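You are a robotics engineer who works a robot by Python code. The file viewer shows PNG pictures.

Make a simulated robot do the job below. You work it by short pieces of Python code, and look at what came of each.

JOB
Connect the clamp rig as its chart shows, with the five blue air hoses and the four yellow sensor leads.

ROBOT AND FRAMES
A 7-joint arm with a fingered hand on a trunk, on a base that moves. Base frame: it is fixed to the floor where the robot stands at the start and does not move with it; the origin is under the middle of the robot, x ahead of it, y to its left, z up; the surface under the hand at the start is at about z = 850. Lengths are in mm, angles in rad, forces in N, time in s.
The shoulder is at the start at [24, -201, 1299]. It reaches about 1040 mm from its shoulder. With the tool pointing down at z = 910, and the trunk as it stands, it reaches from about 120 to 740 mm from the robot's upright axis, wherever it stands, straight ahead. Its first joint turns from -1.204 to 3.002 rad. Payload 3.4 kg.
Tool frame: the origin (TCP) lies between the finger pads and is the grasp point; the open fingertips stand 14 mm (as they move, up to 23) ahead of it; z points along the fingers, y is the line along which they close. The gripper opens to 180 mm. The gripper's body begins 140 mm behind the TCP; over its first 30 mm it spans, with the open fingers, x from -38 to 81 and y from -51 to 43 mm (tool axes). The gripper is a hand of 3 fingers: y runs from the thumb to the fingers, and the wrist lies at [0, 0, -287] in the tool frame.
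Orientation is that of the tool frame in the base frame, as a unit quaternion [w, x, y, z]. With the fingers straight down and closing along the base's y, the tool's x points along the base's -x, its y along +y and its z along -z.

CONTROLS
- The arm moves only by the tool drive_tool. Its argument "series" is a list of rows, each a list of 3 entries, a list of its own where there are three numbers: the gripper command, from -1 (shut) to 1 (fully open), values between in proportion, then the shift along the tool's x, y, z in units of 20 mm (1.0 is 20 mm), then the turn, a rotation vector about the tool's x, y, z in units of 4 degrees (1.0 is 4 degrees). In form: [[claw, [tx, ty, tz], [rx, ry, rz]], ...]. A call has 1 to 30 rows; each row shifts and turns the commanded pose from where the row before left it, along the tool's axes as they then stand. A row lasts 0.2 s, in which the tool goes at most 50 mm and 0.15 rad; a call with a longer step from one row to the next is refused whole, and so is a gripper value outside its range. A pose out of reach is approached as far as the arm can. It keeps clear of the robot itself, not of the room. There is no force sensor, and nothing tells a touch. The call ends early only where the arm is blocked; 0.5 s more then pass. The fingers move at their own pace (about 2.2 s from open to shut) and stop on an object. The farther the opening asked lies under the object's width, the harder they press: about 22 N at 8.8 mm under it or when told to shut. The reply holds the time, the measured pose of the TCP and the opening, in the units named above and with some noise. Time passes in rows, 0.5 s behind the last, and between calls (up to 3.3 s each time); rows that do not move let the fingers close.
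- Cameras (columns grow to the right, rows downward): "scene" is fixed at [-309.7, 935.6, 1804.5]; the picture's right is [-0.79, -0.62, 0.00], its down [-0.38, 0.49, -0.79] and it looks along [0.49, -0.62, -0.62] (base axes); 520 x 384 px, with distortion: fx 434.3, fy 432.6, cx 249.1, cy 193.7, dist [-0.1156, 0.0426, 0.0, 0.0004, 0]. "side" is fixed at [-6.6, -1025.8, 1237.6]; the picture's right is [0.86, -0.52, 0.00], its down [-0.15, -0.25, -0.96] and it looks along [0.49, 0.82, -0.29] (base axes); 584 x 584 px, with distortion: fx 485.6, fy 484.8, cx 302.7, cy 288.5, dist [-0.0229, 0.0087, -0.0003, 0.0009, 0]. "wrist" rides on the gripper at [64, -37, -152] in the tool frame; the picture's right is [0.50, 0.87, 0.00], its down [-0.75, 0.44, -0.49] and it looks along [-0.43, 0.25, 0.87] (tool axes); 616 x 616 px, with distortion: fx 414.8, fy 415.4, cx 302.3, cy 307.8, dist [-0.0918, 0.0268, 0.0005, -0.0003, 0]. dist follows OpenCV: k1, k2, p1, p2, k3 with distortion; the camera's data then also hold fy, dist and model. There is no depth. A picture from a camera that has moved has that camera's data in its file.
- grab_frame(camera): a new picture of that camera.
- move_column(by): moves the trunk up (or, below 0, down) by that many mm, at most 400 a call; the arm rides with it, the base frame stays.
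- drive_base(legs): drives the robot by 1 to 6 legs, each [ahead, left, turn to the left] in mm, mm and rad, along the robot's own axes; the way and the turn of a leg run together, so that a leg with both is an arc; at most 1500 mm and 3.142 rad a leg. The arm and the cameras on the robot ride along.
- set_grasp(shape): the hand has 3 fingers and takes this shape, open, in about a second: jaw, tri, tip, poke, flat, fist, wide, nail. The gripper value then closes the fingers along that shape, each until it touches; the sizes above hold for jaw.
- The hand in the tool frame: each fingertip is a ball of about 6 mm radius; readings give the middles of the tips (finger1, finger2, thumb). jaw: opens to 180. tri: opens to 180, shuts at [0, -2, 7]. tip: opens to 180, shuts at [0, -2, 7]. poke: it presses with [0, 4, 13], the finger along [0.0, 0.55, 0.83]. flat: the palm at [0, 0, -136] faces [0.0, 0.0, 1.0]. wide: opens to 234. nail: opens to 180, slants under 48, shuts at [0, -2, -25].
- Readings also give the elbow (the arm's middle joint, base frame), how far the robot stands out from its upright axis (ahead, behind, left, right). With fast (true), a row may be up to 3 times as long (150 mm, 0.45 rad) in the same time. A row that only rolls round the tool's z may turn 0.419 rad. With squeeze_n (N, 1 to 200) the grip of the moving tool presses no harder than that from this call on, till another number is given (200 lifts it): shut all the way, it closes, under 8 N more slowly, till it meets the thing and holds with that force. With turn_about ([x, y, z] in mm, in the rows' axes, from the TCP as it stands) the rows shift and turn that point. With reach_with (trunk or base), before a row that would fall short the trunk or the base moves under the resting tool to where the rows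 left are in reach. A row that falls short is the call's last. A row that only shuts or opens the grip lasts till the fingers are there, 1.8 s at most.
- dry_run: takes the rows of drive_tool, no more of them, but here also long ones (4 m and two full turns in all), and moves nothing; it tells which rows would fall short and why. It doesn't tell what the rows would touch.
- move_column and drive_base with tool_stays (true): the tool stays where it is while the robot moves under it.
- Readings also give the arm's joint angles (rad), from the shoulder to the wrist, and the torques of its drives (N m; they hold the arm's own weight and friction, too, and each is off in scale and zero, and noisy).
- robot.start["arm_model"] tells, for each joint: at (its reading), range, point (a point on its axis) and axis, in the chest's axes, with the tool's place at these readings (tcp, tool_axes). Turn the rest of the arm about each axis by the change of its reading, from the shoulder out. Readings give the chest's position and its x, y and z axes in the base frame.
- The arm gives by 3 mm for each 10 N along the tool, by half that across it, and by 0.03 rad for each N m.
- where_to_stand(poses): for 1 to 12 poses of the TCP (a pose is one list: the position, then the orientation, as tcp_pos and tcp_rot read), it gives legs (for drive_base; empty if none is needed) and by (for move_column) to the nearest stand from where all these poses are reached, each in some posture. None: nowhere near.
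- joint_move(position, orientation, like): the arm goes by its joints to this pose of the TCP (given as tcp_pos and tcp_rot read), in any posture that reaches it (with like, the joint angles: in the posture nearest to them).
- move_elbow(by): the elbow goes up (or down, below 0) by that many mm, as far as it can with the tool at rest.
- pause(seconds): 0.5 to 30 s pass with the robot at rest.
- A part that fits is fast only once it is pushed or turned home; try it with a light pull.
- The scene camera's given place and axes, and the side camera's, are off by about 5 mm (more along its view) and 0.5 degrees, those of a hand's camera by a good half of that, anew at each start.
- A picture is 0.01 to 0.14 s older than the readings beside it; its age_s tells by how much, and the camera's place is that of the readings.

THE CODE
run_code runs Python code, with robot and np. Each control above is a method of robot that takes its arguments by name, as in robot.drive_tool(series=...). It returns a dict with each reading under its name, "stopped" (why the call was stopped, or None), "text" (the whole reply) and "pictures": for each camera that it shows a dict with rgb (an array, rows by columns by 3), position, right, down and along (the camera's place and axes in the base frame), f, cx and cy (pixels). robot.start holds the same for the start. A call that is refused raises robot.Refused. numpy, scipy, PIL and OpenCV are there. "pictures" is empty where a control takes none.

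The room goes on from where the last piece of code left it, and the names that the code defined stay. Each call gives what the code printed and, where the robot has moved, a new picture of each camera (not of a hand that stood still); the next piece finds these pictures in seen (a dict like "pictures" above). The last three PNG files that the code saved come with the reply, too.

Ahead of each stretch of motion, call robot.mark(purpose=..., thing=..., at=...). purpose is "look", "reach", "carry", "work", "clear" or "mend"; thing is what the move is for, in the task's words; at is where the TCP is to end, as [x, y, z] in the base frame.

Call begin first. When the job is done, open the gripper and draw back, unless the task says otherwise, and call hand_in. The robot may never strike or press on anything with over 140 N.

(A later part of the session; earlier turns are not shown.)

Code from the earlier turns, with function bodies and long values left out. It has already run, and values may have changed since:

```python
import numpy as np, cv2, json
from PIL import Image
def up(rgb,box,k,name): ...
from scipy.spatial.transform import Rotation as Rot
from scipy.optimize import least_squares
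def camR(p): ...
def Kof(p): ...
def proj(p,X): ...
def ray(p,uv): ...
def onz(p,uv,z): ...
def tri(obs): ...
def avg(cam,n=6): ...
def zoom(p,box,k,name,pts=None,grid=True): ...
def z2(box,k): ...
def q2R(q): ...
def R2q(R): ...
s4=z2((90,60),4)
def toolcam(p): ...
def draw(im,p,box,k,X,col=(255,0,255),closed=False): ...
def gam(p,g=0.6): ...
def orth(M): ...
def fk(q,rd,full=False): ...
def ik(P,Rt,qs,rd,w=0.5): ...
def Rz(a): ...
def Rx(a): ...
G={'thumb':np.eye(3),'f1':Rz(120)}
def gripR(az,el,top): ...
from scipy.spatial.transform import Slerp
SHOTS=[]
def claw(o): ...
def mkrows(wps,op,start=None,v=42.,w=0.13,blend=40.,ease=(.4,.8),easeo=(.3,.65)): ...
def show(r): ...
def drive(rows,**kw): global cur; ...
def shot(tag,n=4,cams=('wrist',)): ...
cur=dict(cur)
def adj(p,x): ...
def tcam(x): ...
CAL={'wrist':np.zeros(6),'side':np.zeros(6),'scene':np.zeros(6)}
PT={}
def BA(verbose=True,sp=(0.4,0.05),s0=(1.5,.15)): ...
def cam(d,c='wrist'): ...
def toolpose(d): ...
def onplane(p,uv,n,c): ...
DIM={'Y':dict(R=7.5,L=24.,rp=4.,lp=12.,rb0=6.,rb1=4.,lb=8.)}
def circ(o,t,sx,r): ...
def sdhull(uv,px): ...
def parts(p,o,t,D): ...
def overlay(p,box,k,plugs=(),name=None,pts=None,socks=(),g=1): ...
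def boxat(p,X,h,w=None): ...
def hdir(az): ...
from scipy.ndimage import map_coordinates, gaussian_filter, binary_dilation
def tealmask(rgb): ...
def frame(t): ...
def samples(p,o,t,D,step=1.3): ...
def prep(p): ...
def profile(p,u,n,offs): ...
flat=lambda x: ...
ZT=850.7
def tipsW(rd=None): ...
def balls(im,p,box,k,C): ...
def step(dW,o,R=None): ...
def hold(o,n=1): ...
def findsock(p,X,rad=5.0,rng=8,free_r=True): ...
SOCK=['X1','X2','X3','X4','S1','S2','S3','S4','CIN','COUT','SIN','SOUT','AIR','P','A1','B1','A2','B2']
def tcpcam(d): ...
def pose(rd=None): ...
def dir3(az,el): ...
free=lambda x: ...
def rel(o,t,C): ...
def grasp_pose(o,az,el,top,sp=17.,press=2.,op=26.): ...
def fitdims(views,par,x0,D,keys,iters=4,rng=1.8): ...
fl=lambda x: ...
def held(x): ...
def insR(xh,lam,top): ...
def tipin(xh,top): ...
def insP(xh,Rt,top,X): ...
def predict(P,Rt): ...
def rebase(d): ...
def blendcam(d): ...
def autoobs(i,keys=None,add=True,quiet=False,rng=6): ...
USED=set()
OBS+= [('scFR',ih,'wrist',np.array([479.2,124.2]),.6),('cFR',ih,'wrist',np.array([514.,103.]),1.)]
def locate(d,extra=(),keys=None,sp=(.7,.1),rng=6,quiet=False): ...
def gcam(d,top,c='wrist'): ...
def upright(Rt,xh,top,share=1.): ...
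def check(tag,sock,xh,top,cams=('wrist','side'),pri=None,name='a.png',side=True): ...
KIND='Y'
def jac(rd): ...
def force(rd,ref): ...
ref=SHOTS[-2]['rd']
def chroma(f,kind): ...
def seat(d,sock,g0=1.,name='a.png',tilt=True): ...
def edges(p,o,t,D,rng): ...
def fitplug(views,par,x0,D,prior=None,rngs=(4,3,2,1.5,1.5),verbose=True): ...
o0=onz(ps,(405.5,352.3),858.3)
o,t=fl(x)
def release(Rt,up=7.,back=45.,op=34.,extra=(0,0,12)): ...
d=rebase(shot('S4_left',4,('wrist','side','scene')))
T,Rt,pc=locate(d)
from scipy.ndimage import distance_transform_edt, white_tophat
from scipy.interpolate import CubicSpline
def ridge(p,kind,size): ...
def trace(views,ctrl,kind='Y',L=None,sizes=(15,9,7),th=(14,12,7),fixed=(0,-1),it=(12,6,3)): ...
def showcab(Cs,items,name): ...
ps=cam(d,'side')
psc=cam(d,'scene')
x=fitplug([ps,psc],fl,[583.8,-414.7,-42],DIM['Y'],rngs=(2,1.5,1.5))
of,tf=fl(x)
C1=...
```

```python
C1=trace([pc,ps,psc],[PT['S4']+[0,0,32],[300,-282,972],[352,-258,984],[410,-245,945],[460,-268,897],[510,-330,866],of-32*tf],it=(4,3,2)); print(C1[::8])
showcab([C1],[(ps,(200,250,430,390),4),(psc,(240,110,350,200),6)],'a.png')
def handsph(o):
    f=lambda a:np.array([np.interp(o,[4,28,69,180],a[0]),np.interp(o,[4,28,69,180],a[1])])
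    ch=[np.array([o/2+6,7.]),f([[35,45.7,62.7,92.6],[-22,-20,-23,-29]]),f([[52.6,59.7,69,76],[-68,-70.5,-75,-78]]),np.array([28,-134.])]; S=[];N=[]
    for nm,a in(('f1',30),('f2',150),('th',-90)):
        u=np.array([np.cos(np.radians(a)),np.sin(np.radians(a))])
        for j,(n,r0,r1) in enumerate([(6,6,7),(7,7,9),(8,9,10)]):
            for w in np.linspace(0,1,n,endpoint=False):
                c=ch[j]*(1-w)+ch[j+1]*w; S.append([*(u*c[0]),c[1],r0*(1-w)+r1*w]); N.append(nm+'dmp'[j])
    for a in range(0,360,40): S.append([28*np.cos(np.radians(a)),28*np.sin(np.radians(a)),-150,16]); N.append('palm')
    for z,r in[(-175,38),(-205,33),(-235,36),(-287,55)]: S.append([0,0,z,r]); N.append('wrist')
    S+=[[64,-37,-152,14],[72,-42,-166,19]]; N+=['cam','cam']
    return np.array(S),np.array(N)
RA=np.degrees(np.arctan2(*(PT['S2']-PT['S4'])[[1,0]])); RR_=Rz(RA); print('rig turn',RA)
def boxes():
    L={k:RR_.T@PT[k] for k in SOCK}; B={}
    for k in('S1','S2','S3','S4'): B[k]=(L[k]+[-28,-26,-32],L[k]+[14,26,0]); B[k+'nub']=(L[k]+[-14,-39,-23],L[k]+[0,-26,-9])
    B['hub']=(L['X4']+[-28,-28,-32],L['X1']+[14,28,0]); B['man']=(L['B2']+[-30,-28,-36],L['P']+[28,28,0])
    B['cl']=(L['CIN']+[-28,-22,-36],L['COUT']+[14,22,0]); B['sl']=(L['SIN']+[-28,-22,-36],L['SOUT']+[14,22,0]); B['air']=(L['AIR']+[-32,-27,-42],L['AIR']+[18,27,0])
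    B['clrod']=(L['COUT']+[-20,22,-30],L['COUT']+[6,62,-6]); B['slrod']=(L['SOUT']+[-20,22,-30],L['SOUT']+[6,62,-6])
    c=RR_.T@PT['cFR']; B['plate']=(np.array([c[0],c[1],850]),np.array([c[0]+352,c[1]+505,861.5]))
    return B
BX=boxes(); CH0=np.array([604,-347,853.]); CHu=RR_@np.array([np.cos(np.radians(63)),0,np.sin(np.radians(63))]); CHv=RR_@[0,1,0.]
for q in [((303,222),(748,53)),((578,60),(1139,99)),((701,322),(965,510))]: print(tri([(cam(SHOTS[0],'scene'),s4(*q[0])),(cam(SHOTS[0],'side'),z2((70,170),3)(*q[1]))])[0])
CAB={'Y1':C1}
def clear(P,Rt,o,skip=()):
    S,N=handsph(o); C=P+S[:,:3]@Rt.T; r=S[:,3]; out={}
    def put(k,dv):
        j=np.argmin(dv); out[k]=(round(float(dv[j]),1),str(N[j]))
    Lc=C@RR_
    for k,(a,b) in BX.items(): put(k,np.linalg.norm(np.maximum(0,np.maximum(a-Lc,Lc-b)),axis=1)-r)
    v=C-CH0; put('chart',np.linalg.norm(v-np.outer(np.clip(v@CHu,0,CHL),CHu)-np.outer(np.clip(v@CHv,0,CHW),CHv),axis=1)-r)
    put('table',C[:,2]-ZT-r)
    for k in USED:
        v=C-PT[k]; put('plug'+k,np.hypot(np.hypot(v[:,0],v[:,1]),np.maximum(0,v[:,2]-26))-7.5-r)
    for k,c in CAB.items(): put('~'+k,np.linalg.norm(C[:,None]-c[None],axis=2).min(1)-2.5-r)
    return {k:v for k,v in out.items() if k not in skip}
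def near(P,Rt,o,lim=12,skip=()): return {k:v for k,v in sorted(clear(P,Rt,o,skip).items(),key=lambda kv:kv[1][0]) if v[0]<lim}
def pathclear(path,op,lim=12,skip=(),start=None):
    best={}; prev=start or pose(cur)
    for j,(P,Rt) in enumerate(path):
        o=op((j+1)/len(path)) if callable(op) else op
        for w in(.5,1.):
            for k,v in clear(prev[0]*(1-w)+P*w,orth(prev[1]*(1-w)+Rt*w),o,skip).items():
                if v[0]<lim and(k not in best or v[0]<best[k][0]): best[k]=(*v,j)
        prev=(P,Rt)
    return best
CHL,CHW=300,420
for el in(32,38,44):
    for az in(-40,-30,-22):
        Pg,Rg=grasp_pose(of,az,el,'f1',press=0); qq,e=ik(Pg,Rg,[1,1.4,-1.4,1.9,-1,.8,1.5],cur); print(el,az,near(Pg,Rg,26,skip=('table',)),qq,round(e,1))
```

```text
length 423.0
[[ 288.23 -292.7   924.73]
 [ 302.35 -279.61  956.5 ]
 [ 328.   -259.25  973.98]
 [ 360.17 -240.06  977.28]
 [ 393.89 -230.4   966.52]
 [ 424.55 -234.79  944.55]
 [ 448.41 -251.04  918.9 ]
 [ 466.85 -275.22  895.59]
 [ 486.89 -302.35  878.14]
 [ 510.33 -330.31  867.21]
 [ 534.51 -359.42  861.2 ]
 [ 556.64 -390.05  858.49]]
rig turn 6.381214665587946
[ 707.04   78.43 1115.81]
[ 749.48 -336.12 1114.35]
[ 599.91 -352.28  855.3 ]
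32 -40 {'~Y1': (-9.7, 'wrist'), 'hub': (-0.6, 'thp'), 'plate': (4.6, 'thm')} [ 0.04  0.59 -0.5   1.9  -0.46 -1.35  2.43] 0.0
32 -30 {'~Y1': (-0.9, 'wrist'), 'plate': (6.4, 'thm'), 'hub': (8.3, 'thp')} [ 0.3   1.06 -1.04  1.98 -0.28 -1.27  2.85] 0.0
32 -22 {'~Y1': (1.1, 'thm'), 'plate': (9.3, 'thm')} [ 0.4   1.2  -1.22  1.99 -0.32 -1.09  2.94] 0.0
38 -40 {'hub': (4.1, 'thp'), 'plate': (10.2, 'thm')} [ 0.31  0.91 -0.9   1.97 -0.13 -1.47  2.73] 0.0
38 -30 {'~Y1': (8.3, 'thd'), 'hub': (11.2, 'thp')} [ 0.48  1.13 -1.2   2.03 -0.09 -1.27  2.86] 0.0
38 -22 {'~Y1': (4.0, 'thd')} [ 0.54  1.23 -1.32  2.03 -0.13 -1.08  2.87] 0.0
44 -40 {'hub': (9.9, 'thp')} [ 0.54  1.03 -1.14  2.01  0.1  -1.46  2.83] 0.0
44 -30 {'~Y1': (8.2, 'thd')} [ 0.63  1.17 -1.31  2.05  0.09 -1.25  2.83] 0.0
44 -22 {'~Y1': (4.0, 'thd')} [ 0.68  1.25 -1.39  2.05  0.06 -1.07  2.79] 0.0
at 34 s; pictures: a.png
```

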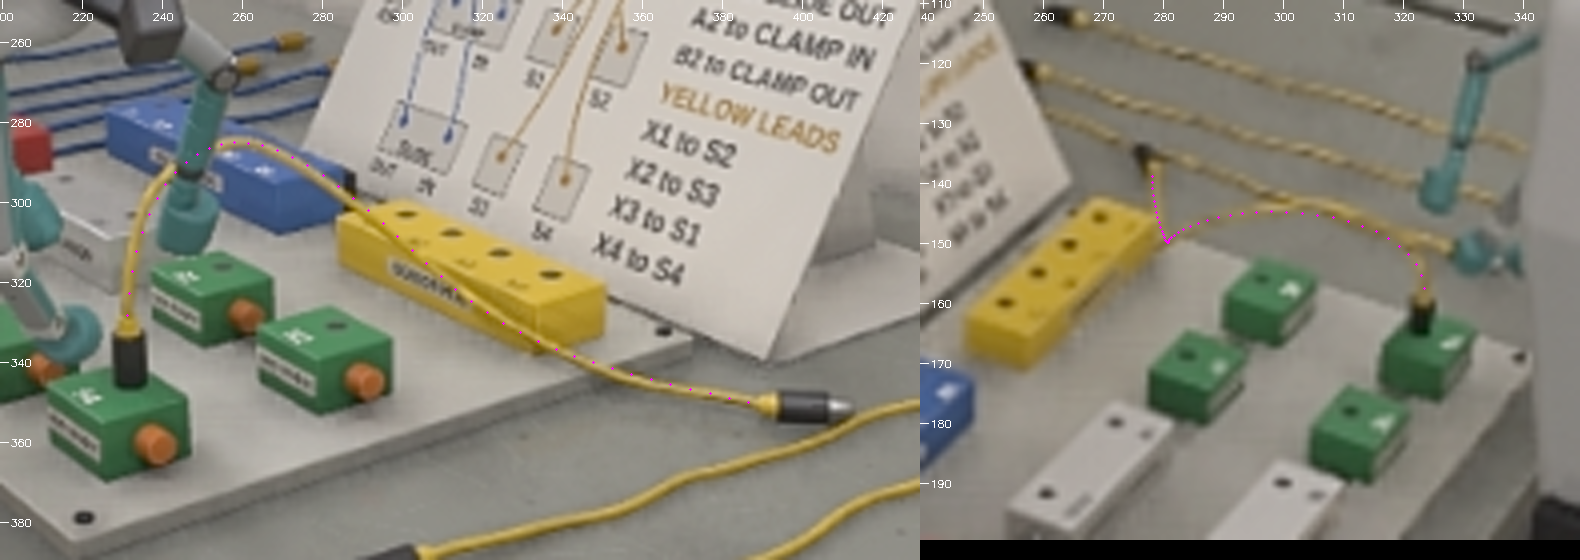

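```python
CH0=np.array([600,-352.3,855.]); CHu=np.array([749.5,-336.1,1114.4])-CH0; CHL=np.linalg.norm(CHu); CHu/=CHL; CHW=417
top='f1'; Pg,Rg=grasp_pose(of,-34,35,top,press=1.); Ppre=Pg-Rg[:,2]*35+[0,0,40]
T,R=pose(); mid=lambda a,b,w:Slerp([0,1],Rot.from_matrix([a,b]))(w).as_matrix()
opf=lambda w:60
for via in ([(np.array([300,-385,1005.]),mid(R,Rg,.22)),(np.array([470,-420,985.]),mid(R,Rg,.75))],):
    rows=mkrows(via+[(Ppre,Rg)],opf,blend=60); path=mkrows.path; print(len(rows),pathclear(path,opf,20))
    more=mkrows([(Pg,Rg)],26,start=(Ppre,Rg)); print(pathclear(mkrows.path,26,20,start=(Ppre,Rg)))
    print(robot.dry_run(series=rows+more)['text'])
q=np.array(cur['joint angles'])
for P_,R_ in path:
    q,e=ik(P_,R_,q,cur); print(P_,q,round(e,1))
```

```text
19 {}
{'hub': (5.0, 'thp', 2), '~Y1': (7.4, 'wrist', 3), 'table': (-1.0, 'f2d', 3), 'plate': (7.9, 'thm', 3)}
every row is in reach
fingertips at the last pose, as now bent (base frame): [[589.0, -418.0, 886.0], [552.0, -427.0, 848.0], [582.0, -380.0, 848.0]]
[ 268.49 -322.51  970.04] [ 1.75  2.17 -2.02  2.35 -1.54  1.02  0.28] 0.0
[ 275.96 -337.33  978.33] [ 1.75  2.13 -1.96  2.34 -1.56  1.07  0.25] 0.0
[ 285.5  -355.56  988.44] [ 1.76  2.09 -1.89  2.33 -1.58  1.14  0.21] 0.0
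[ 297.56 -369.82  995.16] [ 1.76  2.04 -1.85  2.32 -1.62  1.19  0.17] 0.0
[ 312.   -380.36  998.68] [ 1.76  1.98 -1.82  2.32 -1.68  1.23  0.15] 0.0
[ 328.15 -388.2   999.9 ] [ 1.76  1.91 -1.8   2.31 -1.74  1.26  0.13] 0.0
[ 345.62 -393.99  999.35] [ 1.76  1.84 -1.79  2.31 -1.81  1.28  0.11] 0.0
[ 364.09 -398.2   997.46] [ 1.75  1.77 -1.79  2.3  -1.89  1.31  0.1 ] 0.0
[ 382.8  -402.05  995.26] [ 1.74  1.7  -1.8   2.3  -1.97  1.33  0.08] 0.0
[ 401.5  -405.9   993.06] [ 1.73  1.63 -1.81  2.29 -2.05  1.34  0.05] 0.0
[ 420.19 -409.61  990.73] [ 1.72  1.57 -1.82  2.28 -2.14  1.36  0.02] 0.0
[ 438.74 -412.17  987.24] [ 1.71  1.51 -1.83  2.27 -2.22  1.37 -0.01] 0.0
[ 457.11 -413.15  982.19] [ 1.69  1.45 -1.85  2.26 -2.32  1.39 -0.04] 0.0
[ 475.27 -412.21  975.24] [ 1.67  1.39 -1.88  2.25 -2.41  1.4  -0.07] 0.0
[ 493.15 -408.91  965.95] [ 1.64  1.33 -1.91  2.24 -2.52  1.41 -0.09] 0.0
[ 510.69 -402.63  953.69] [ 1.6   1.25 -1.94  2.22 -2.63  1.42 -0.1 ] 0.0
[ 528.09 -395.2   940.3 ] [ 1.57  1.18 -1.98  2.19 -2.73  1.44 -0.12] 0.0
[ 539.4  -390.37  931.59] [ 1.55  1.14 -2.    2.16 -2.8   1.44 -0.13] 0.0
[ 544.63 -388.14  927.57] [ 1.54  1.12 -2.01  2.15 -2.83  1.45 -0.14] 0.0
at 34 s; pictures: scene, wrist, side
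```

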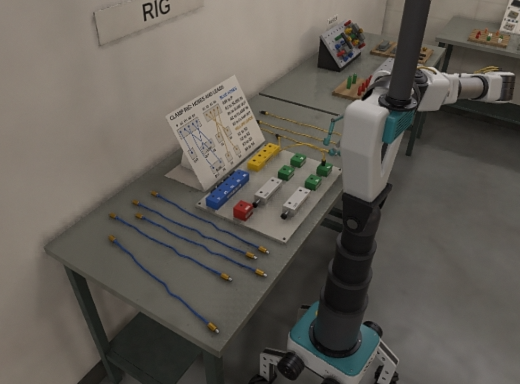

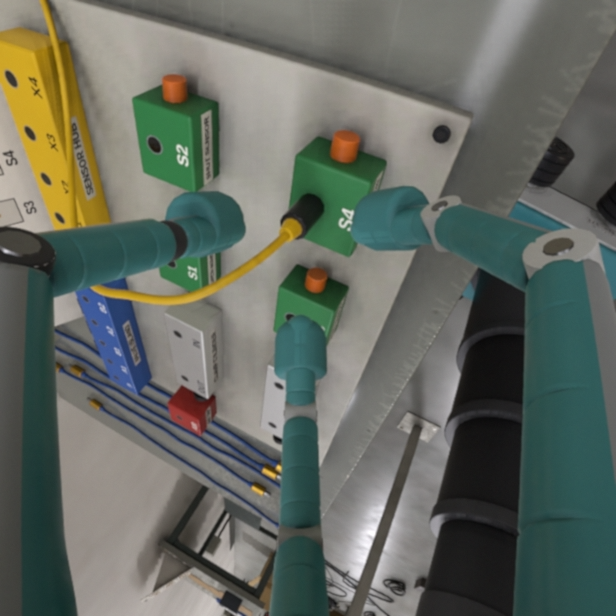

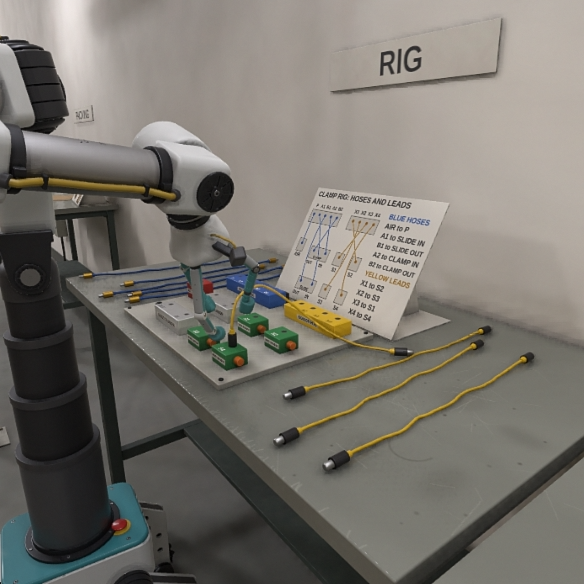

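```python
def hidden(P,Rt,o,X):
    S,N=handsph(o); m=np.array([n[-1] in 'dmp' and n not in('palm','cam') for n in N]); S=S[m].copy(); N=N[m]
    th_=[]
    for i in range(3):
        a,b=S[21*i,:3],S[21*i+5,:3]; ax=(b-a)/np.linalg.norm(b-a); u=np.r_[a[:2],0]/np.linalg.norm(a[:2]); n=u-ax*(u@ax); n/=np.linalg.norm(n)
        th_+=[[*(a+ax*k+5*n),11.5] for k in(4,10)]
    S=np.r_[S,th_]; c=tcam(CAL['wrist'])['position']; v=(np.atleast_2d(X)-P)@Rt-c; v/=np.linalg.norm(v,axis=1,keepdims=True)
    w=S[:,:3]-c; return (np.linalg.norm(np.cross(v[:,None],w[None]),axis=2)-S[:,3]).min(1)
pp=[of+tf*k for k in(10,0,-12,-24,-32)]
for b_,u_ in((35,40),(50,28),(60,20)): print(b_,u_,hidden(Pg-Rg[:,2]*b_+[0,0,u_],Rg,60,pp),near(Pg-Rg[:,2]*b_+[0,0,u_],Rg,60,20))
Ppre=Pg-Rg[:,2]*50+[0,0,28]
robot.mark(purpose="reach",thing="far plug of the first yellow sensor lead",at=Pg.tolist())
rows=mkrows(via+[(Ppre,Rg)],60,blend=60,w=.14); bad=pathclear(mkrows.path,60,8); print(bad)
if not bad:
    r=drive(rows); d=rebase(shot('Y1f_pre',4,('wrist','side'))); T,Rt,pc=locate(d)
    x=fitplug([pc],fl,[*of[:2],-40],DIM['Y'],rngs=(7,5,3,2,1.5,1.5)); o,t=fl(x)
    overlay(pc,boxat(pc,o-12*t,70),6,[(o,t,DIM['Y'])],'a.png',g=.7)
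```

```text
35 40 [12.41  9.39  7.56  8.11  9.51] {}
50 28 [17.98 14.14 10.02  7.45  7.39] {'hub': (18.4, 'thm')}
60 20 [21.78 18.05 13.37  9.3   7.5 ] {'hub': (13.6, 'thm')}
{}
t 39.0 stopped None tcp [535.8, -382.2, 921.7] [0.242, 0.888, -0.03, 0.39] open 59.5 tips [[31.0, 17.3, 7.2], [-30.7, 17.9, 8.3], [0.0, -35.5, 6.4]]
   q [1.491, 1.117, -1.958, 2.194, -2.836, 1.499, -0.145] tq [15.03, 2.2, 7.91, 3.67, -0.28, 0.04, 0.09] elbow [217.1, -535.3, 1274.6] chest [6.0, -6.4, 1302.3]
locate [] shift [0. 0. 0.] turn [0. 0. 0.] res 
fit [ 582.85 -413.87  -36.92] n [119] med 0.12 sd [0.13 0.15 0.45]
at 39 s; pictures: scene, wrist, side, a.png
```

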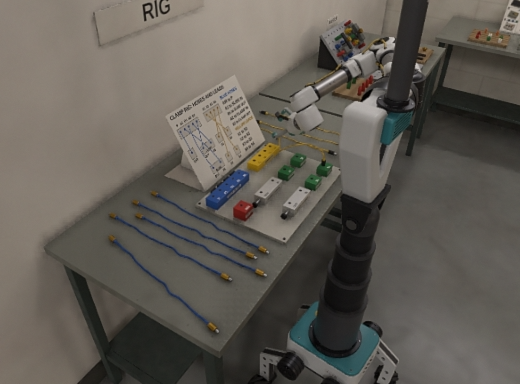

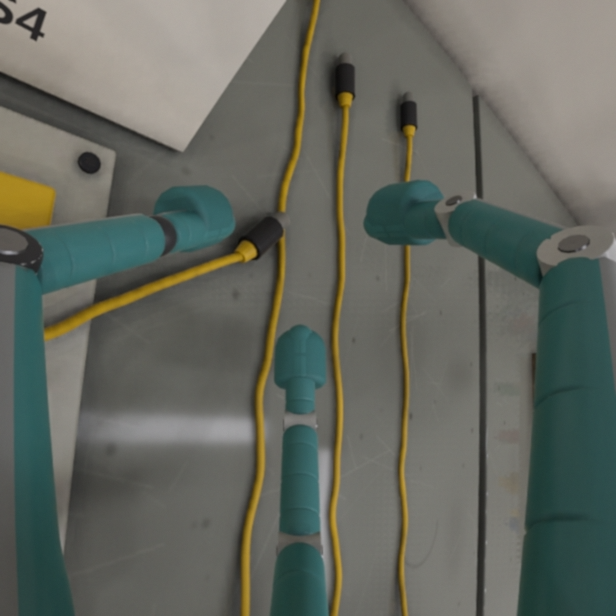

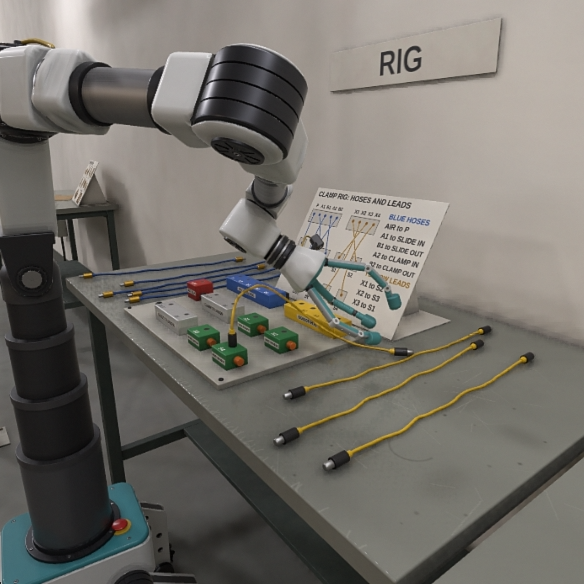

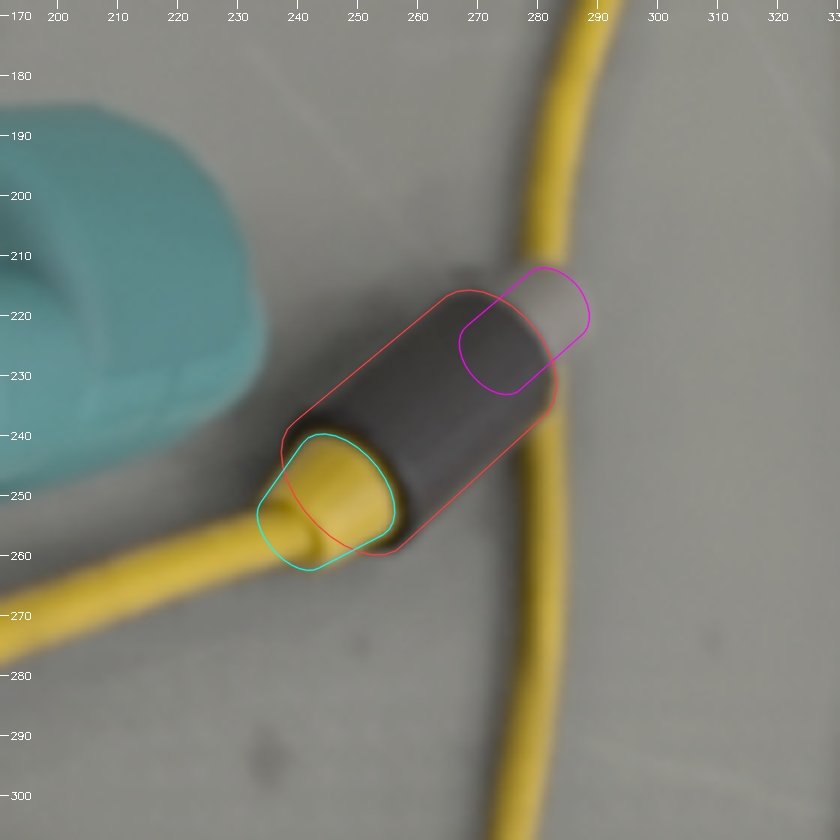

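```python
print('Y2 cable',onz(pc,[(281,250),(277,300),(268,350),(260,400)],853))
def gripcheck(tag,top,name='a.png',x0=None,cams=('wrist','side')):
    d=rebase(shot(tag,4,cams)); gw=gcam(d,top); gs=gcam(d,top,'side'); Cg=np.array(d['rd']['fingertips'])@G[top]
    x=fitplug([gw],held,x0 if x0 is not None else [-.2,7,8,31,0],DIM[KIND],prior=lambda y:np.array([(y[0]+.2)/.5,(y[2]-8.)/.8]),rngs=(6,4,3,2,1.5,1.5)); o,t=held(x); rel(o,t,Cg); print('tip',o+12*t)
    Image.fromarray(np.hstack([overlay(gw,(235,195,351,311),6,[(o,t,DIM[KIND])],g=.6),overlay(gs,boxat(gs,o,25),14,[(o,t,DIM[KIND])],g=.6)[:696]])).save(name)
    return d,x
def pick(o,az,el,top,T,Rt,sp=17.5,press=2.,go=True):
    Pg,Rg=grasp_pose(o,az,el,top,sp=sp,press=press)
    rows=mkrows([(Pg+[0,0,17]-7*hdir(az),Rg),(Pg,Rg)],lambda w:np.interp(w,[0,.35],[40,26]),start=(T,Rt),v=[18,8],blend=10,ease=(.5,),easeo=(.35,.7))
    print('grasp',Pg,pathclear(mkrows.path,30,8,skip=('table',)))
    if go: drive(rows+[step([0,0,-.3],26,Rg),step([0,0,-.3],21,Rg),step([0,0,0],21,Rg)]+hold(13,2)); print('tips',tipsW()[:,2],np.array(cur['fingertips'])@G[top])
    return Pg,Rg
Pg,Rg=pick(o,-35,34,top,T,Rt)
d,x=gripcheck('Y1f_closed',top)
```

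```text
Y2 cable [[ 574.57 -427.09  853.  ]
 [ 543.78 -430.18  853.  ]
 [ 513.52 -429.35  853.  ]
 [ 484.98 -429.24  853.  ]]
grasp [ 567.17 -402.89  866.49] {'hub': (1.0, 'thp', 3), '~Y1': (-0.1, 'wrist', 6), 'plate': (4.2, 'thm', 6)}
t 42.4 stopped None tcp [567.7, -403.2, 866.3] [0.252, 0.881, -0.039, 0.399] open 19.2 tips [[6.8, 4.2, 3.8], [-10.5, 8.1, 6.6], [-0.4, -12.3, 6.3]]
   q [1.602, 0.942, -2.253, 2.002, -2.862, 1.386, 0.08] tq [16.07, 0.83, 6.52, 3.1, 0.0, 0.18, 0.16] elbow [270.7, -497.5, 1284.4] chest [6.7, -7.2, 1300.3]
tips [870.49 858.07 857.09] [[  0.24  -7.99   3.8 ]
 [ 12.26   5.04   6.6 ]
 [-10.45   6.5    6.3 ]]
fit [ 0.55  6.26  6.85 29.62 -0.04] n [65] med 0.18 sd [0.25 0.25 0.65 1.56 0.71]
   s -12.6 side -0.4 up 13.9 dist 13.9
   s -16.6 side -11.8 up 0.6 dist 11.8
   s -17.6 side 11.0 up 0.6 dist 11.0
tip [ 0.52 -8.07 32.06]
at 42 s; pictures: scene, wrist, side, a.png
```

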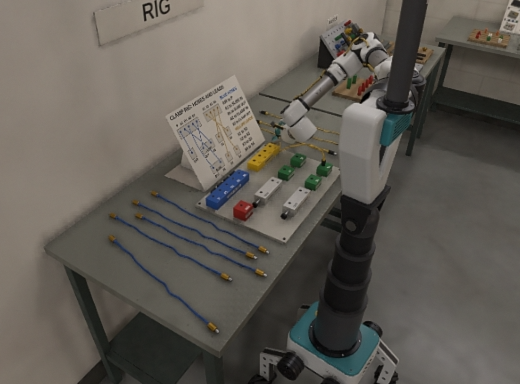

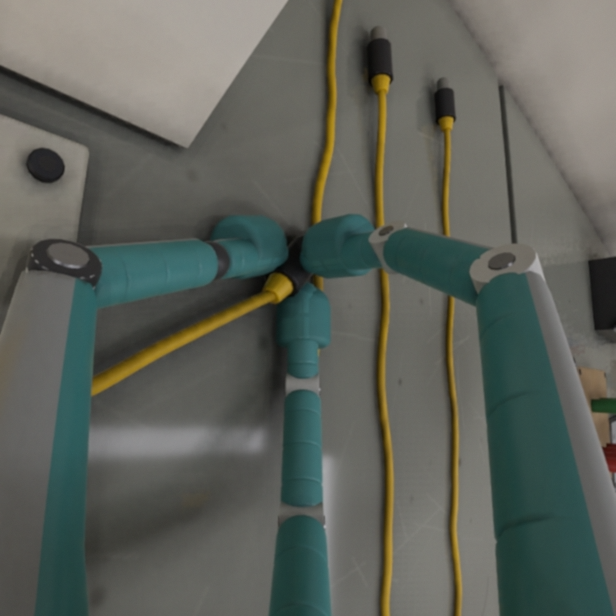

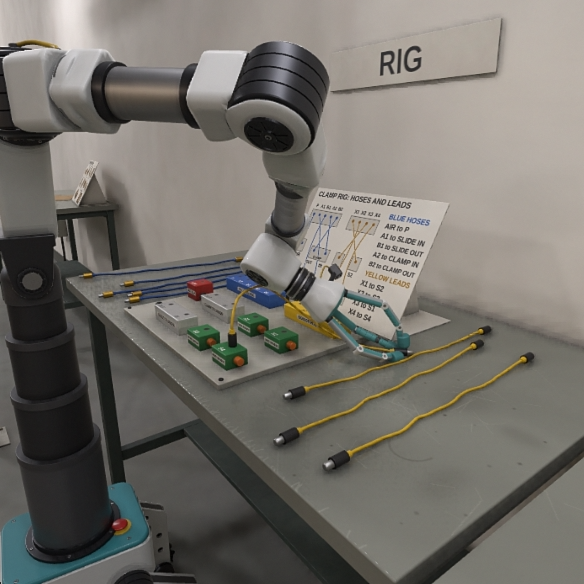

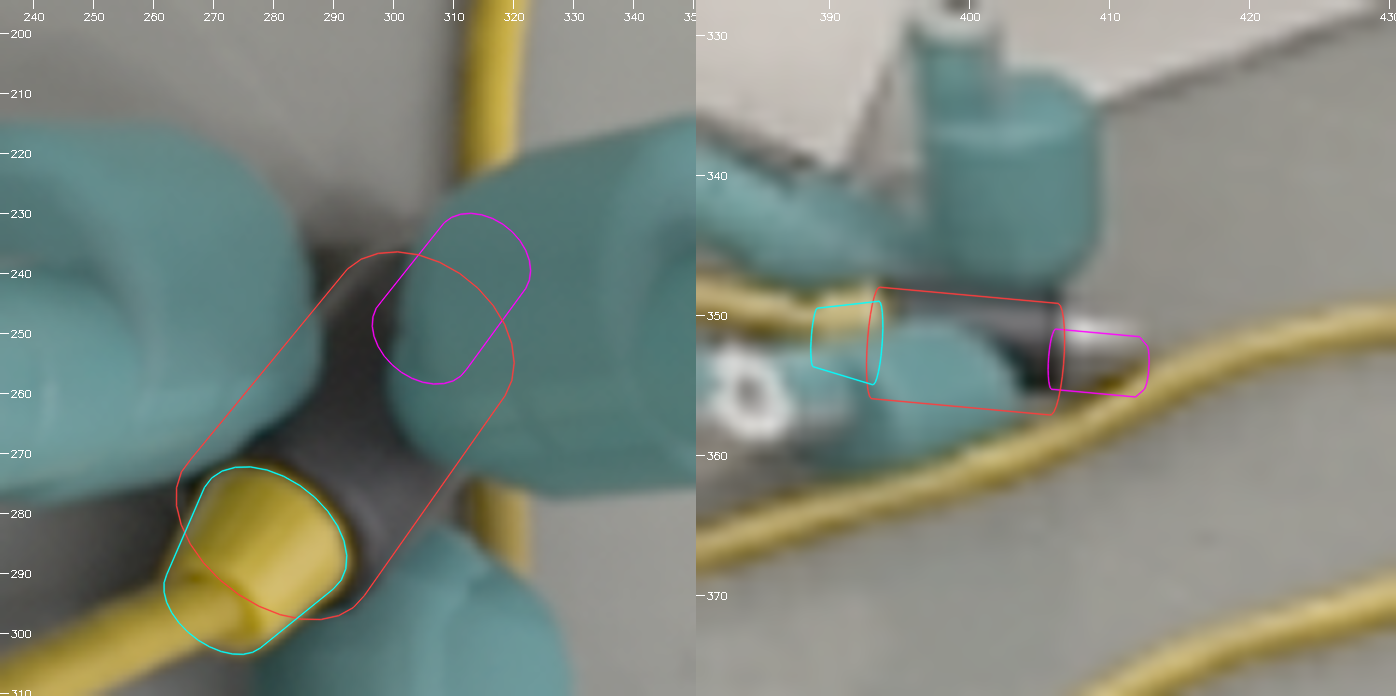

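```python
xh=x.copy(); T,R=pose()
Ri=insR(xh,20,top); Ph=insP(xh,Ri,top,PT['X4']+[0,0,30])
wps=[(T+[6,-4,40],R),(np.array([585,-385,955.]),gripR(-5,58,top)),(np.array([555,-315,985.]),gripR(18,100,top)),(Ph,Ri)]
rows=mkrows(wps,13,v=[16,28,30,20],w=.12,blend=[20,40,30],ease=(.25,.55,.8)); path=mkrows.path
print(len(rows),pathclear(path,13,30,skip=('~Y1','table'))); print(near(insP(xh,Ri,top,PT['X4']-[0,0,14]),Ri,34,40))
print(robot.dry_run(series=rows+[step([0,0,-48],13,Ri)])['text'])
pc=predict(Ph,Ri); print({k:(np.round(proj(pc,PT[k])[0]).tolist(),hidden(Ph,Ri,10,PT[k]).round(0)[0]) for k in SOCK})
```

```text
20 {'hub': (7.0, 'thp', 0), 'plate': (9.6, 'thm', 0)}
{'hub': (4.6, 'f1d'), 'chart': (12.6, 'f1p'), 'plate': (25.8, 'f1d'), 'table': (36.6, 'f1d')}
every row is in reach
fingertips at the last pose, as now bent (base frame): [[536.0, -271.0, 899.0], [528.0, -288.0, 904.0], [520.0, -266.0, 904.0]]
{'X1': ([252.0, -86.0], np.float64(53.0)), 'X2': ([288.0, 32.0], np.float64(51.0)), 'X3': ([317.0, 128.0], np.float64(33.0)), 'X4': ([340.0, 205.0], np.float64(4.0)), 'S1': ([79.0, 46.0], np.float64(39.0)), 'S2': ([165.0, 209.0], np.float64(7.0)), 'S3': ([-7.0, 97.0], np.float64(31.0)), 'S4': ([76.0, 222.0], np.float64(6.0)), 'CIN': ([-68.0, -205.0], np.float64(52.0)), 'COUT': ([-985.0, -1674.0], np.float64(48.0)), 'SIN': ([-131.0, -71.0], np.float64(49.0)), 'SOUT': ([-490.0, -501.0], np.float64(50.0)), 'AIR': ([-300529.0, -524854.0], np.float64(41.0)), 'P': ([69137448.0, 235653487.0], np.float64(38.0)), 'A1': ([-83961484.0, -296000592.0], np.float64(40.0)), 'B1': ([-148438.0, -548008.0], np.float64(43.0)), 'A2': ([-5025.0, -20519.0], np.float64(46.0)), 'B2': ([-284.0, -2180.0], np.float64(49.0))}
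at 42 s; pictures: scene, wrist, side
```

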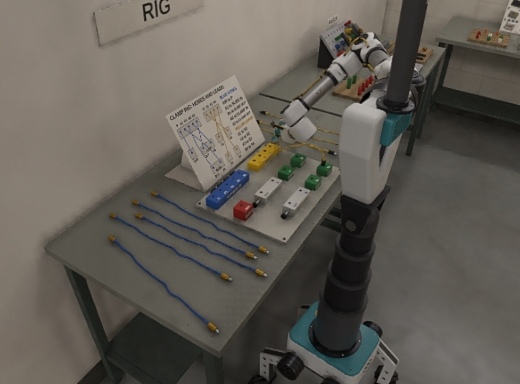

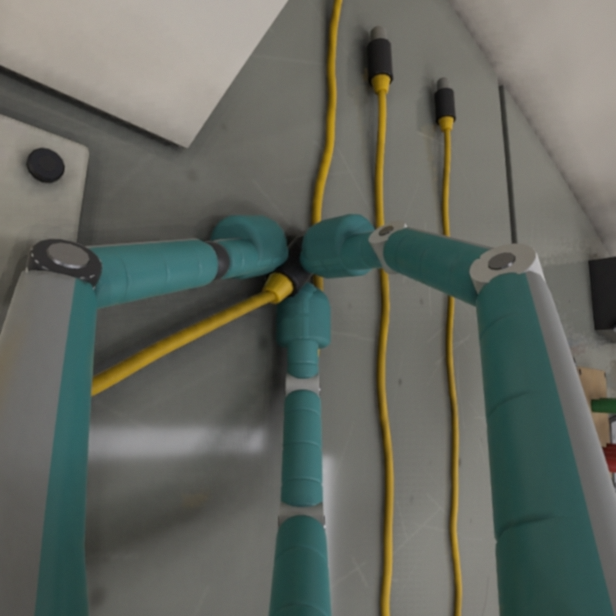

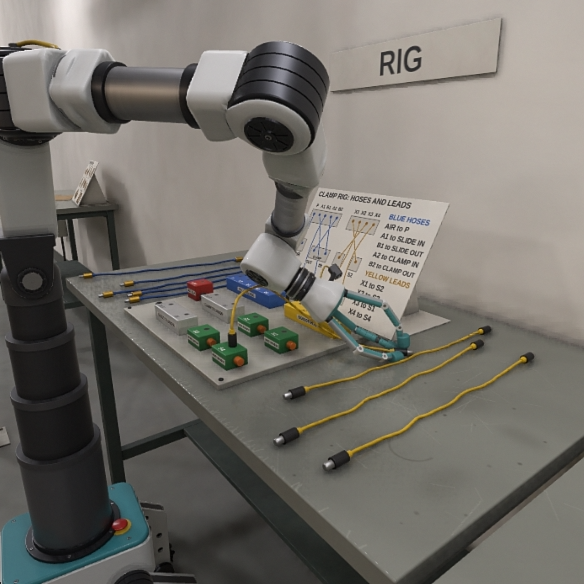

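```python
def holding():
    f=np.array(cur['fingertips']); return np.linalg.norm(f[1]-f[2]) if top=='f1' else np.linalg.norm(f[0]-f[1])
robot.mark(purpose="carry",thing="first yellow sensor lead, far plug to socket X4",at=(Ph-[0,0,42]).tolist())
r=drive(rows[:3]); pk=avg('wrist',2)[0]; c_=chroma(pk['rgb'][283:293,270:284].astype(float),'Y').mean(); print(holding(),c_)
if c_>40:
    r=drive(rows[3:])
    d,T,Rt,x=check('X4_hover','X4',xh,top,cams=('wrist','side','scene'),pri=np.array([0,7,8.2,0,0]))
```

```text
t 43.6 stopped None tcp [570.8, -405.7, 891.3] [0.252, 0.882, -0.038, 0.397] open 19.8 tips [[6.4, 2.7, 4.3], [-12.5, 7.7, 6.6], [0.3, -13.3, 5.6]]
   q [1.658, 0.979, -2.243, 2.037, -2.826, 1.388, 0.028] tq [17.18, -0.69, 8.01, 2.78, -0.24, 0.4, 0.14] elbow [260.1, -507.8, 1296.4] chest [7.0, -7.4, 1300.3]
24.613817257792423 107.79642857142858
t 47.6 stopped None tcp [532.7, -273.2, 955.5] [-0.02, 0.876, 0.409, -0.254] open 19.8 tips [[5.6, 2.7, 4.6], [-10.5, 6.8, 6.0], [0.3, -13.3, 5.6]]
   q [1.688, 0.559, -2.114, 1.038, -1.216, 1.721, -2.051] tq [25.26, -0.93, 7.33, -1.3, 0.77, 0.42, 0.06] elbow [364.2, -380.3, 1324.0] chest [8.9, -7.0, 1304.8]
locate ['X3', 'S1', 'S2'] shift [0.96 0.41 0.59] turn [ 0.07 -0.01  0.18] res [[-0.1, 0.2], [-0.1, -0.6], [0.3, 0.2]]
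fit [ 0.46  6.98  7.71 29.63 -0.11] n [76] med 0.22 sd [0.23 0.22 0.64 1.11 0.49]
tip g [ 0.41 -7.36 32.92] tip - X4 [ 1.64 -1.4  31.1 ] axis [ 0.23 -0.17]
at 48 s; pictures: scene, wrist, side, a.png
```

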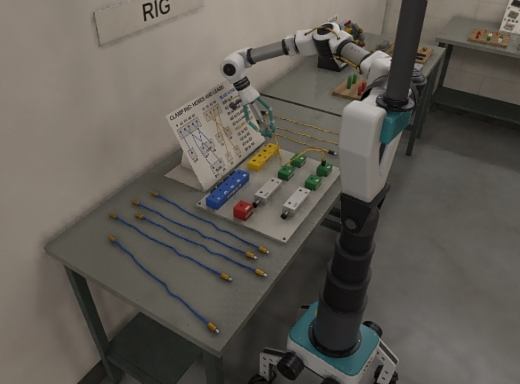

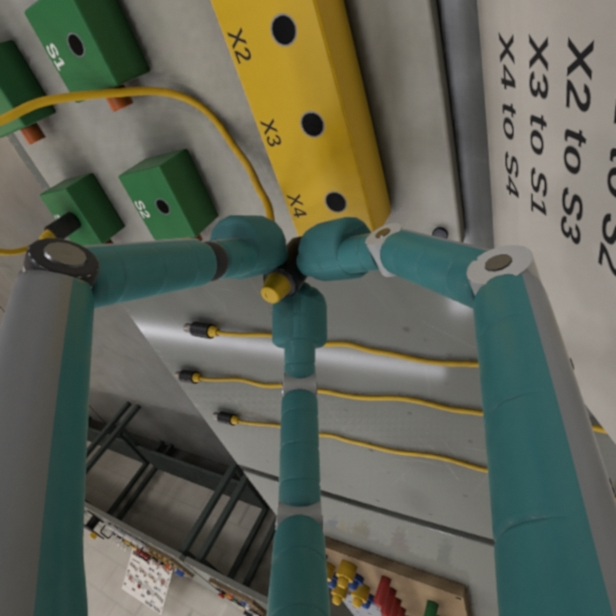

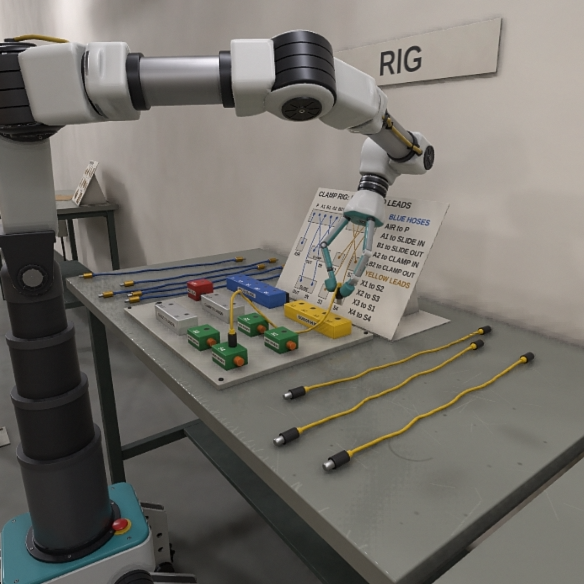

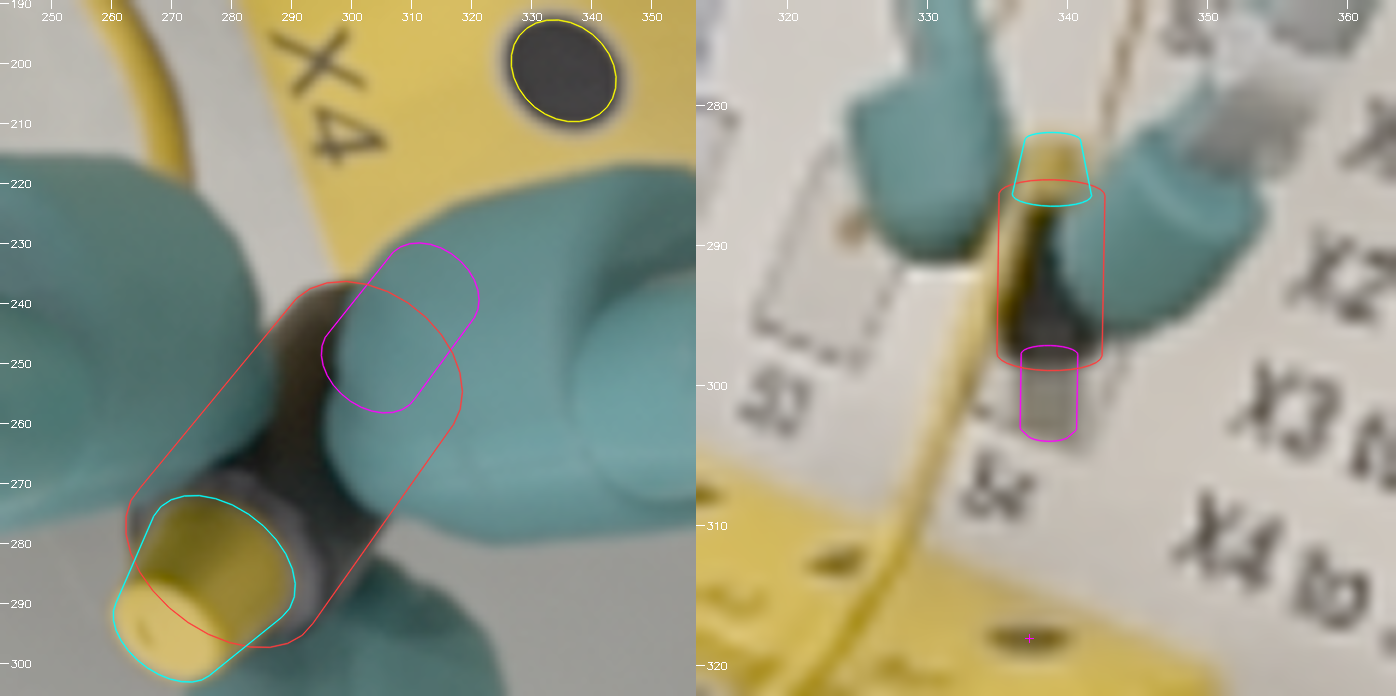

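```python
def autoobs(i,keys=None,add=True,quiet=False,rng=6):
    p=blendcam(SHOTS[i]); out={}; used=SHOTS[i].setdefault('used',set(USED))
    for k in keys or SOCK:
        if k in used: continue
        v=PT[k]-p['position']
        if v@p['along']/np.linalg.norm(v)<.62 or -v[2]/np.linalg.norm(v)<.3: continue
        f=findsock(p,PT[k],4.9,rng)
        if f and f[1]>7 and f[2]>.68 and 4.0<f[3]<5.7 and f[4]<.22:
            out[k]=f[0]
            if not quiet: print(i,k,f[0],f[0]-proj(p,PT[k])[0],np.round(f[1:],2))
    if add:
        OBS[:]=[o for o in OBS if not(o[1]==i and o[2]=='wrist' and o[0] in out)]
        for k,uv in out.items(): OBS.append((k,i,'wrist',uv,.2))
    return out
autoobs(len(SHOTS)-1)
def rba(v=False):
    BA(v,sp=(.7,.1),s0=(.9,.12)); print('wrist cal',CAL['wrist'])
rba(True); T,Rt,pc=locate(d); xh=x.copy(); print(T+Rt@tipin(xh,top)-PT['X4'])
zoom(gam(d['side'],.8),(220,260,370,370),8,'a.png'); zoom(gam(d['scene'],.8),(240,110,350,200),8,'b.png')
```

```text
21 X2 [283.32  29.58] [-1.55  1.3 ] [64.97  1.    5.22  0.05]
21 X3 [311.99 123.99] [-1.54  0.5 ] [62.56  1.    5.18  0.07]
21 X4 [335.36 201.68] [-1.42  0.45] [59.3   1.    5.23  0.03]
21 S1 [75.48 44.58] [-0.32  2.51] [54.38  1.    4.86  0.11]
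21 S2 [162.27 206.17] [-0.69  0.55] [51.59  1.    4.62  0.09]
cost 24.788339659252063 200
wrist [ 1.12  3.79  5.52  0.1  -0.01  0.13] +- [0.25 0.35 0.42 0.09 0.07 0.08]
side [-3.46  1.49  0.15 -0.17  0.06  0.12] +- [1.72 1.77 2.05 0.1  0.1  0.11]
scene [ 4.63  1.94 -4.25  0.1   0.38 -0.11] +- [4.56 3.89 5.09 0.14 0.16 0.16]
ball [ 0.35 -0.12  0.53 -0.58 -0.67 -0.15  0.3  -0.24 -0.1  -0.17 -0.27  0.08 -0.09 -0.2 ]
0 scene rms 0.10 [] 
0 side rms 0.14 [] 
0 wrist rms 0.30 [] [ 0.33  0.36  0.11 -0.02  0.07 -0.02]
1 wrist rms 0.41 [] [ 0.2   0.38 -0.03  0.   -0.   -0.03]
3 wrist rms 0.01 [] [ 0.22 -0.04 -0.04  0.    0.01 -0.01]
4 wrist rms 0.01 [] [ 0.54  0.03 -0.12 -0.01  0.05 -0.03]
10 wrist rms 0.33 [] [1.08 0.01 0.29 0.06 0.01 0.02]
11 wrist rms 0.04 [] [ 0.4   0.2   0.36  0.03  0.02 -0.  ]
12 wrist rms 0.06 [] [-0.38 -0.02 -0.24 -0.04 -0.01  0.02]
13 wrist rms 0.03 [] [ 0.01 -0.38  0.35 -0.   -0.01  0.04]
14 wrist rms 0.04 [] [ 0.23  0.27 -0.15 -0.06  0.    0.  ]
15 wrist rms 0.04 [] [-0.11 -0.49 -0.32  0.04 -0.02 -0.02]
16 wrist rms 0.06 [] [-0.7  -0.4  -0.57  0.01 -0.01 -0.04]
17 wrist rms 0.03 [] [-0.17  0.02 -0.17 -0.   -0.03  0.02]
18 wrist rms 0.07 [] [ 0.32 -0.39  0.19  0.03  0.06  0.05]
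21 wrist rms 0.03 [] [ 0.24  0.01 -0.19  0.02 -0.    0.03]
A2 [493.6  -13.56 897.01]; AIR [371.96  90.11 902.96]; B2 [498.01 -52.45 897.02]; CIN [376.6  -91.12 896.52]; COUT [368.1  -11.41 896.52]; P [481.07 106.13 897.  ]; S1 [ 386.07 -181.23  892.71]; S2 [ 396.99 -280.34  892.72]; S3 [ 276.9  -193.07  892.71]; S4 [ 287.87 -292.46  892.71]; SIN [ 267.27 -103.35  896.51]; SOUT [258.63 -23.81 896.52]; X1 [ 509.03 -157.33  892.83]; X2 [ 513.5  -197.21  892.85]; X3 [ 517.83 -236.85  892.84]; X4 [ 522.2  -276.47  892.82]; Y2c [ 331.97 -439.19  858.79]; Y3c [ 264.32 -533.75  858.81]; cFR [ 233.63 -359.8   862.3 ]; scBR [ 568.35 -310.49  863.89]; scFR [ 242.61 -346.66  863.89]; 
wrist cal [ 1.12  3.79  5.52  0.1  -0.01  0.13]
locate ['X2', 'X3', 'X4', 'S1', 'S2'] shift [ 0.29  0.11 -0.01] turn [ 0.02 -0.    0.03] res [[-0.0, -0.0], [0.1, 0.0], [-0.0, 0.0], [-0.0, -0.0], [-0.0, -0.0]]
[ 1.35 -1.65 30.59]
at 48 s; pictures: a.png, b.png
```

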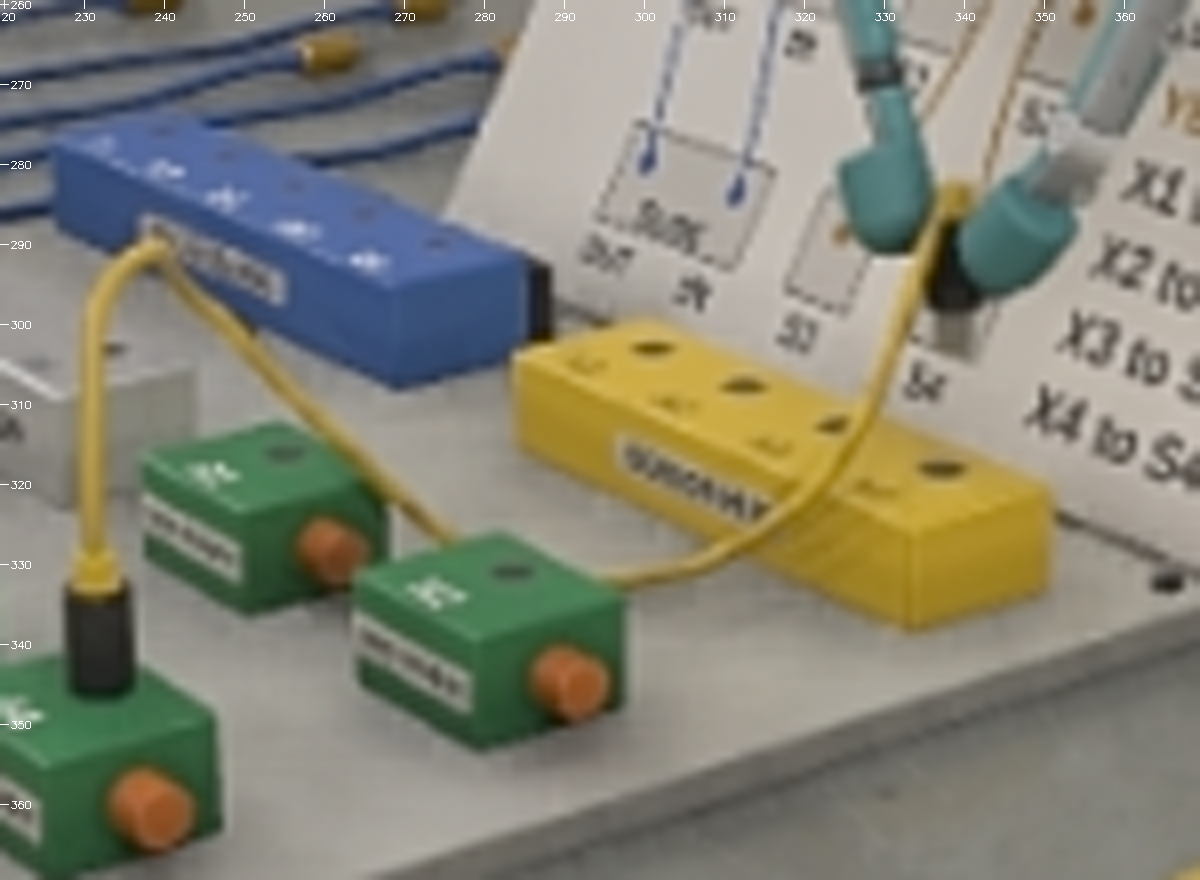

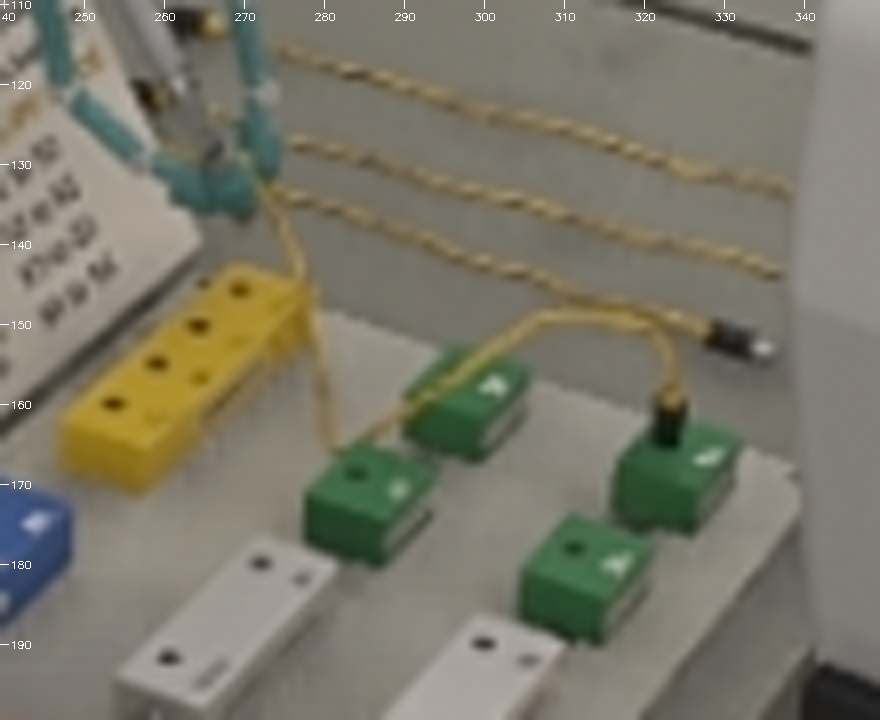

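```python
def lower(sock,xh,top,T,Rt,H=2.5,share=.7):
    R2=upright(Rt,xh,top,share); P2=insP(xh,R2,top,PT[sock]+[0,0,H])
    return drive(mkrows([(P2,R2)],13,start=(T,Rt),v=12,ease=(.6,),easeo=(.3,.7)))
lower('X4',xh,top,T,Rt)
d,T,Rt,x=check('X4_near','X4',xh,top); print('with the hover fit',T+Rt@tipin(xh,top)-PT['X4'])
```

```text
t 48.9 stopped None tcp [529.7, -272.4, 927.5] [-0.02, 0.876, 0.408, -0.255] open 19.5 tips [[5.8, 3.3, 4.0], [-10.5, 6.8, 6.0], [0.3, -13.3, 5.6]]
   q [1.641, 0.548, -2.114, 1.023, -1.229, 1.682, -2.049] tq [25.07, 0.58, 7.42, -0.82, 0.61, 0.28, 0.14] elbow [369.4, -378.1, 1307.7] chest [8.9, -7.0, 1304.8]
locate ['X2', 'X3', 'S1', 'S2'] shift [ 0.33  0.15 -0.48] turn [-0.    0.06  0.02] res [[0.0, -0.1], [-0.0, 0.1], [0.1, 0.0], [-0.0, -0.0]]
fit [ 0.42  6.84  7.75 28.86 -0.48] n [75] med 0.21 sd [0.23 0.22 0.64 1.12 0.49]
tip g [ 0.18 -7.16 33.14] tip - X4 [-1.42  0.35  1.6 ] axis [-0.75 -0.08]
with the hover fit [-1.08  0.24  1.69]
at 49 s; pictures: scene, wrist, side, a.png
```

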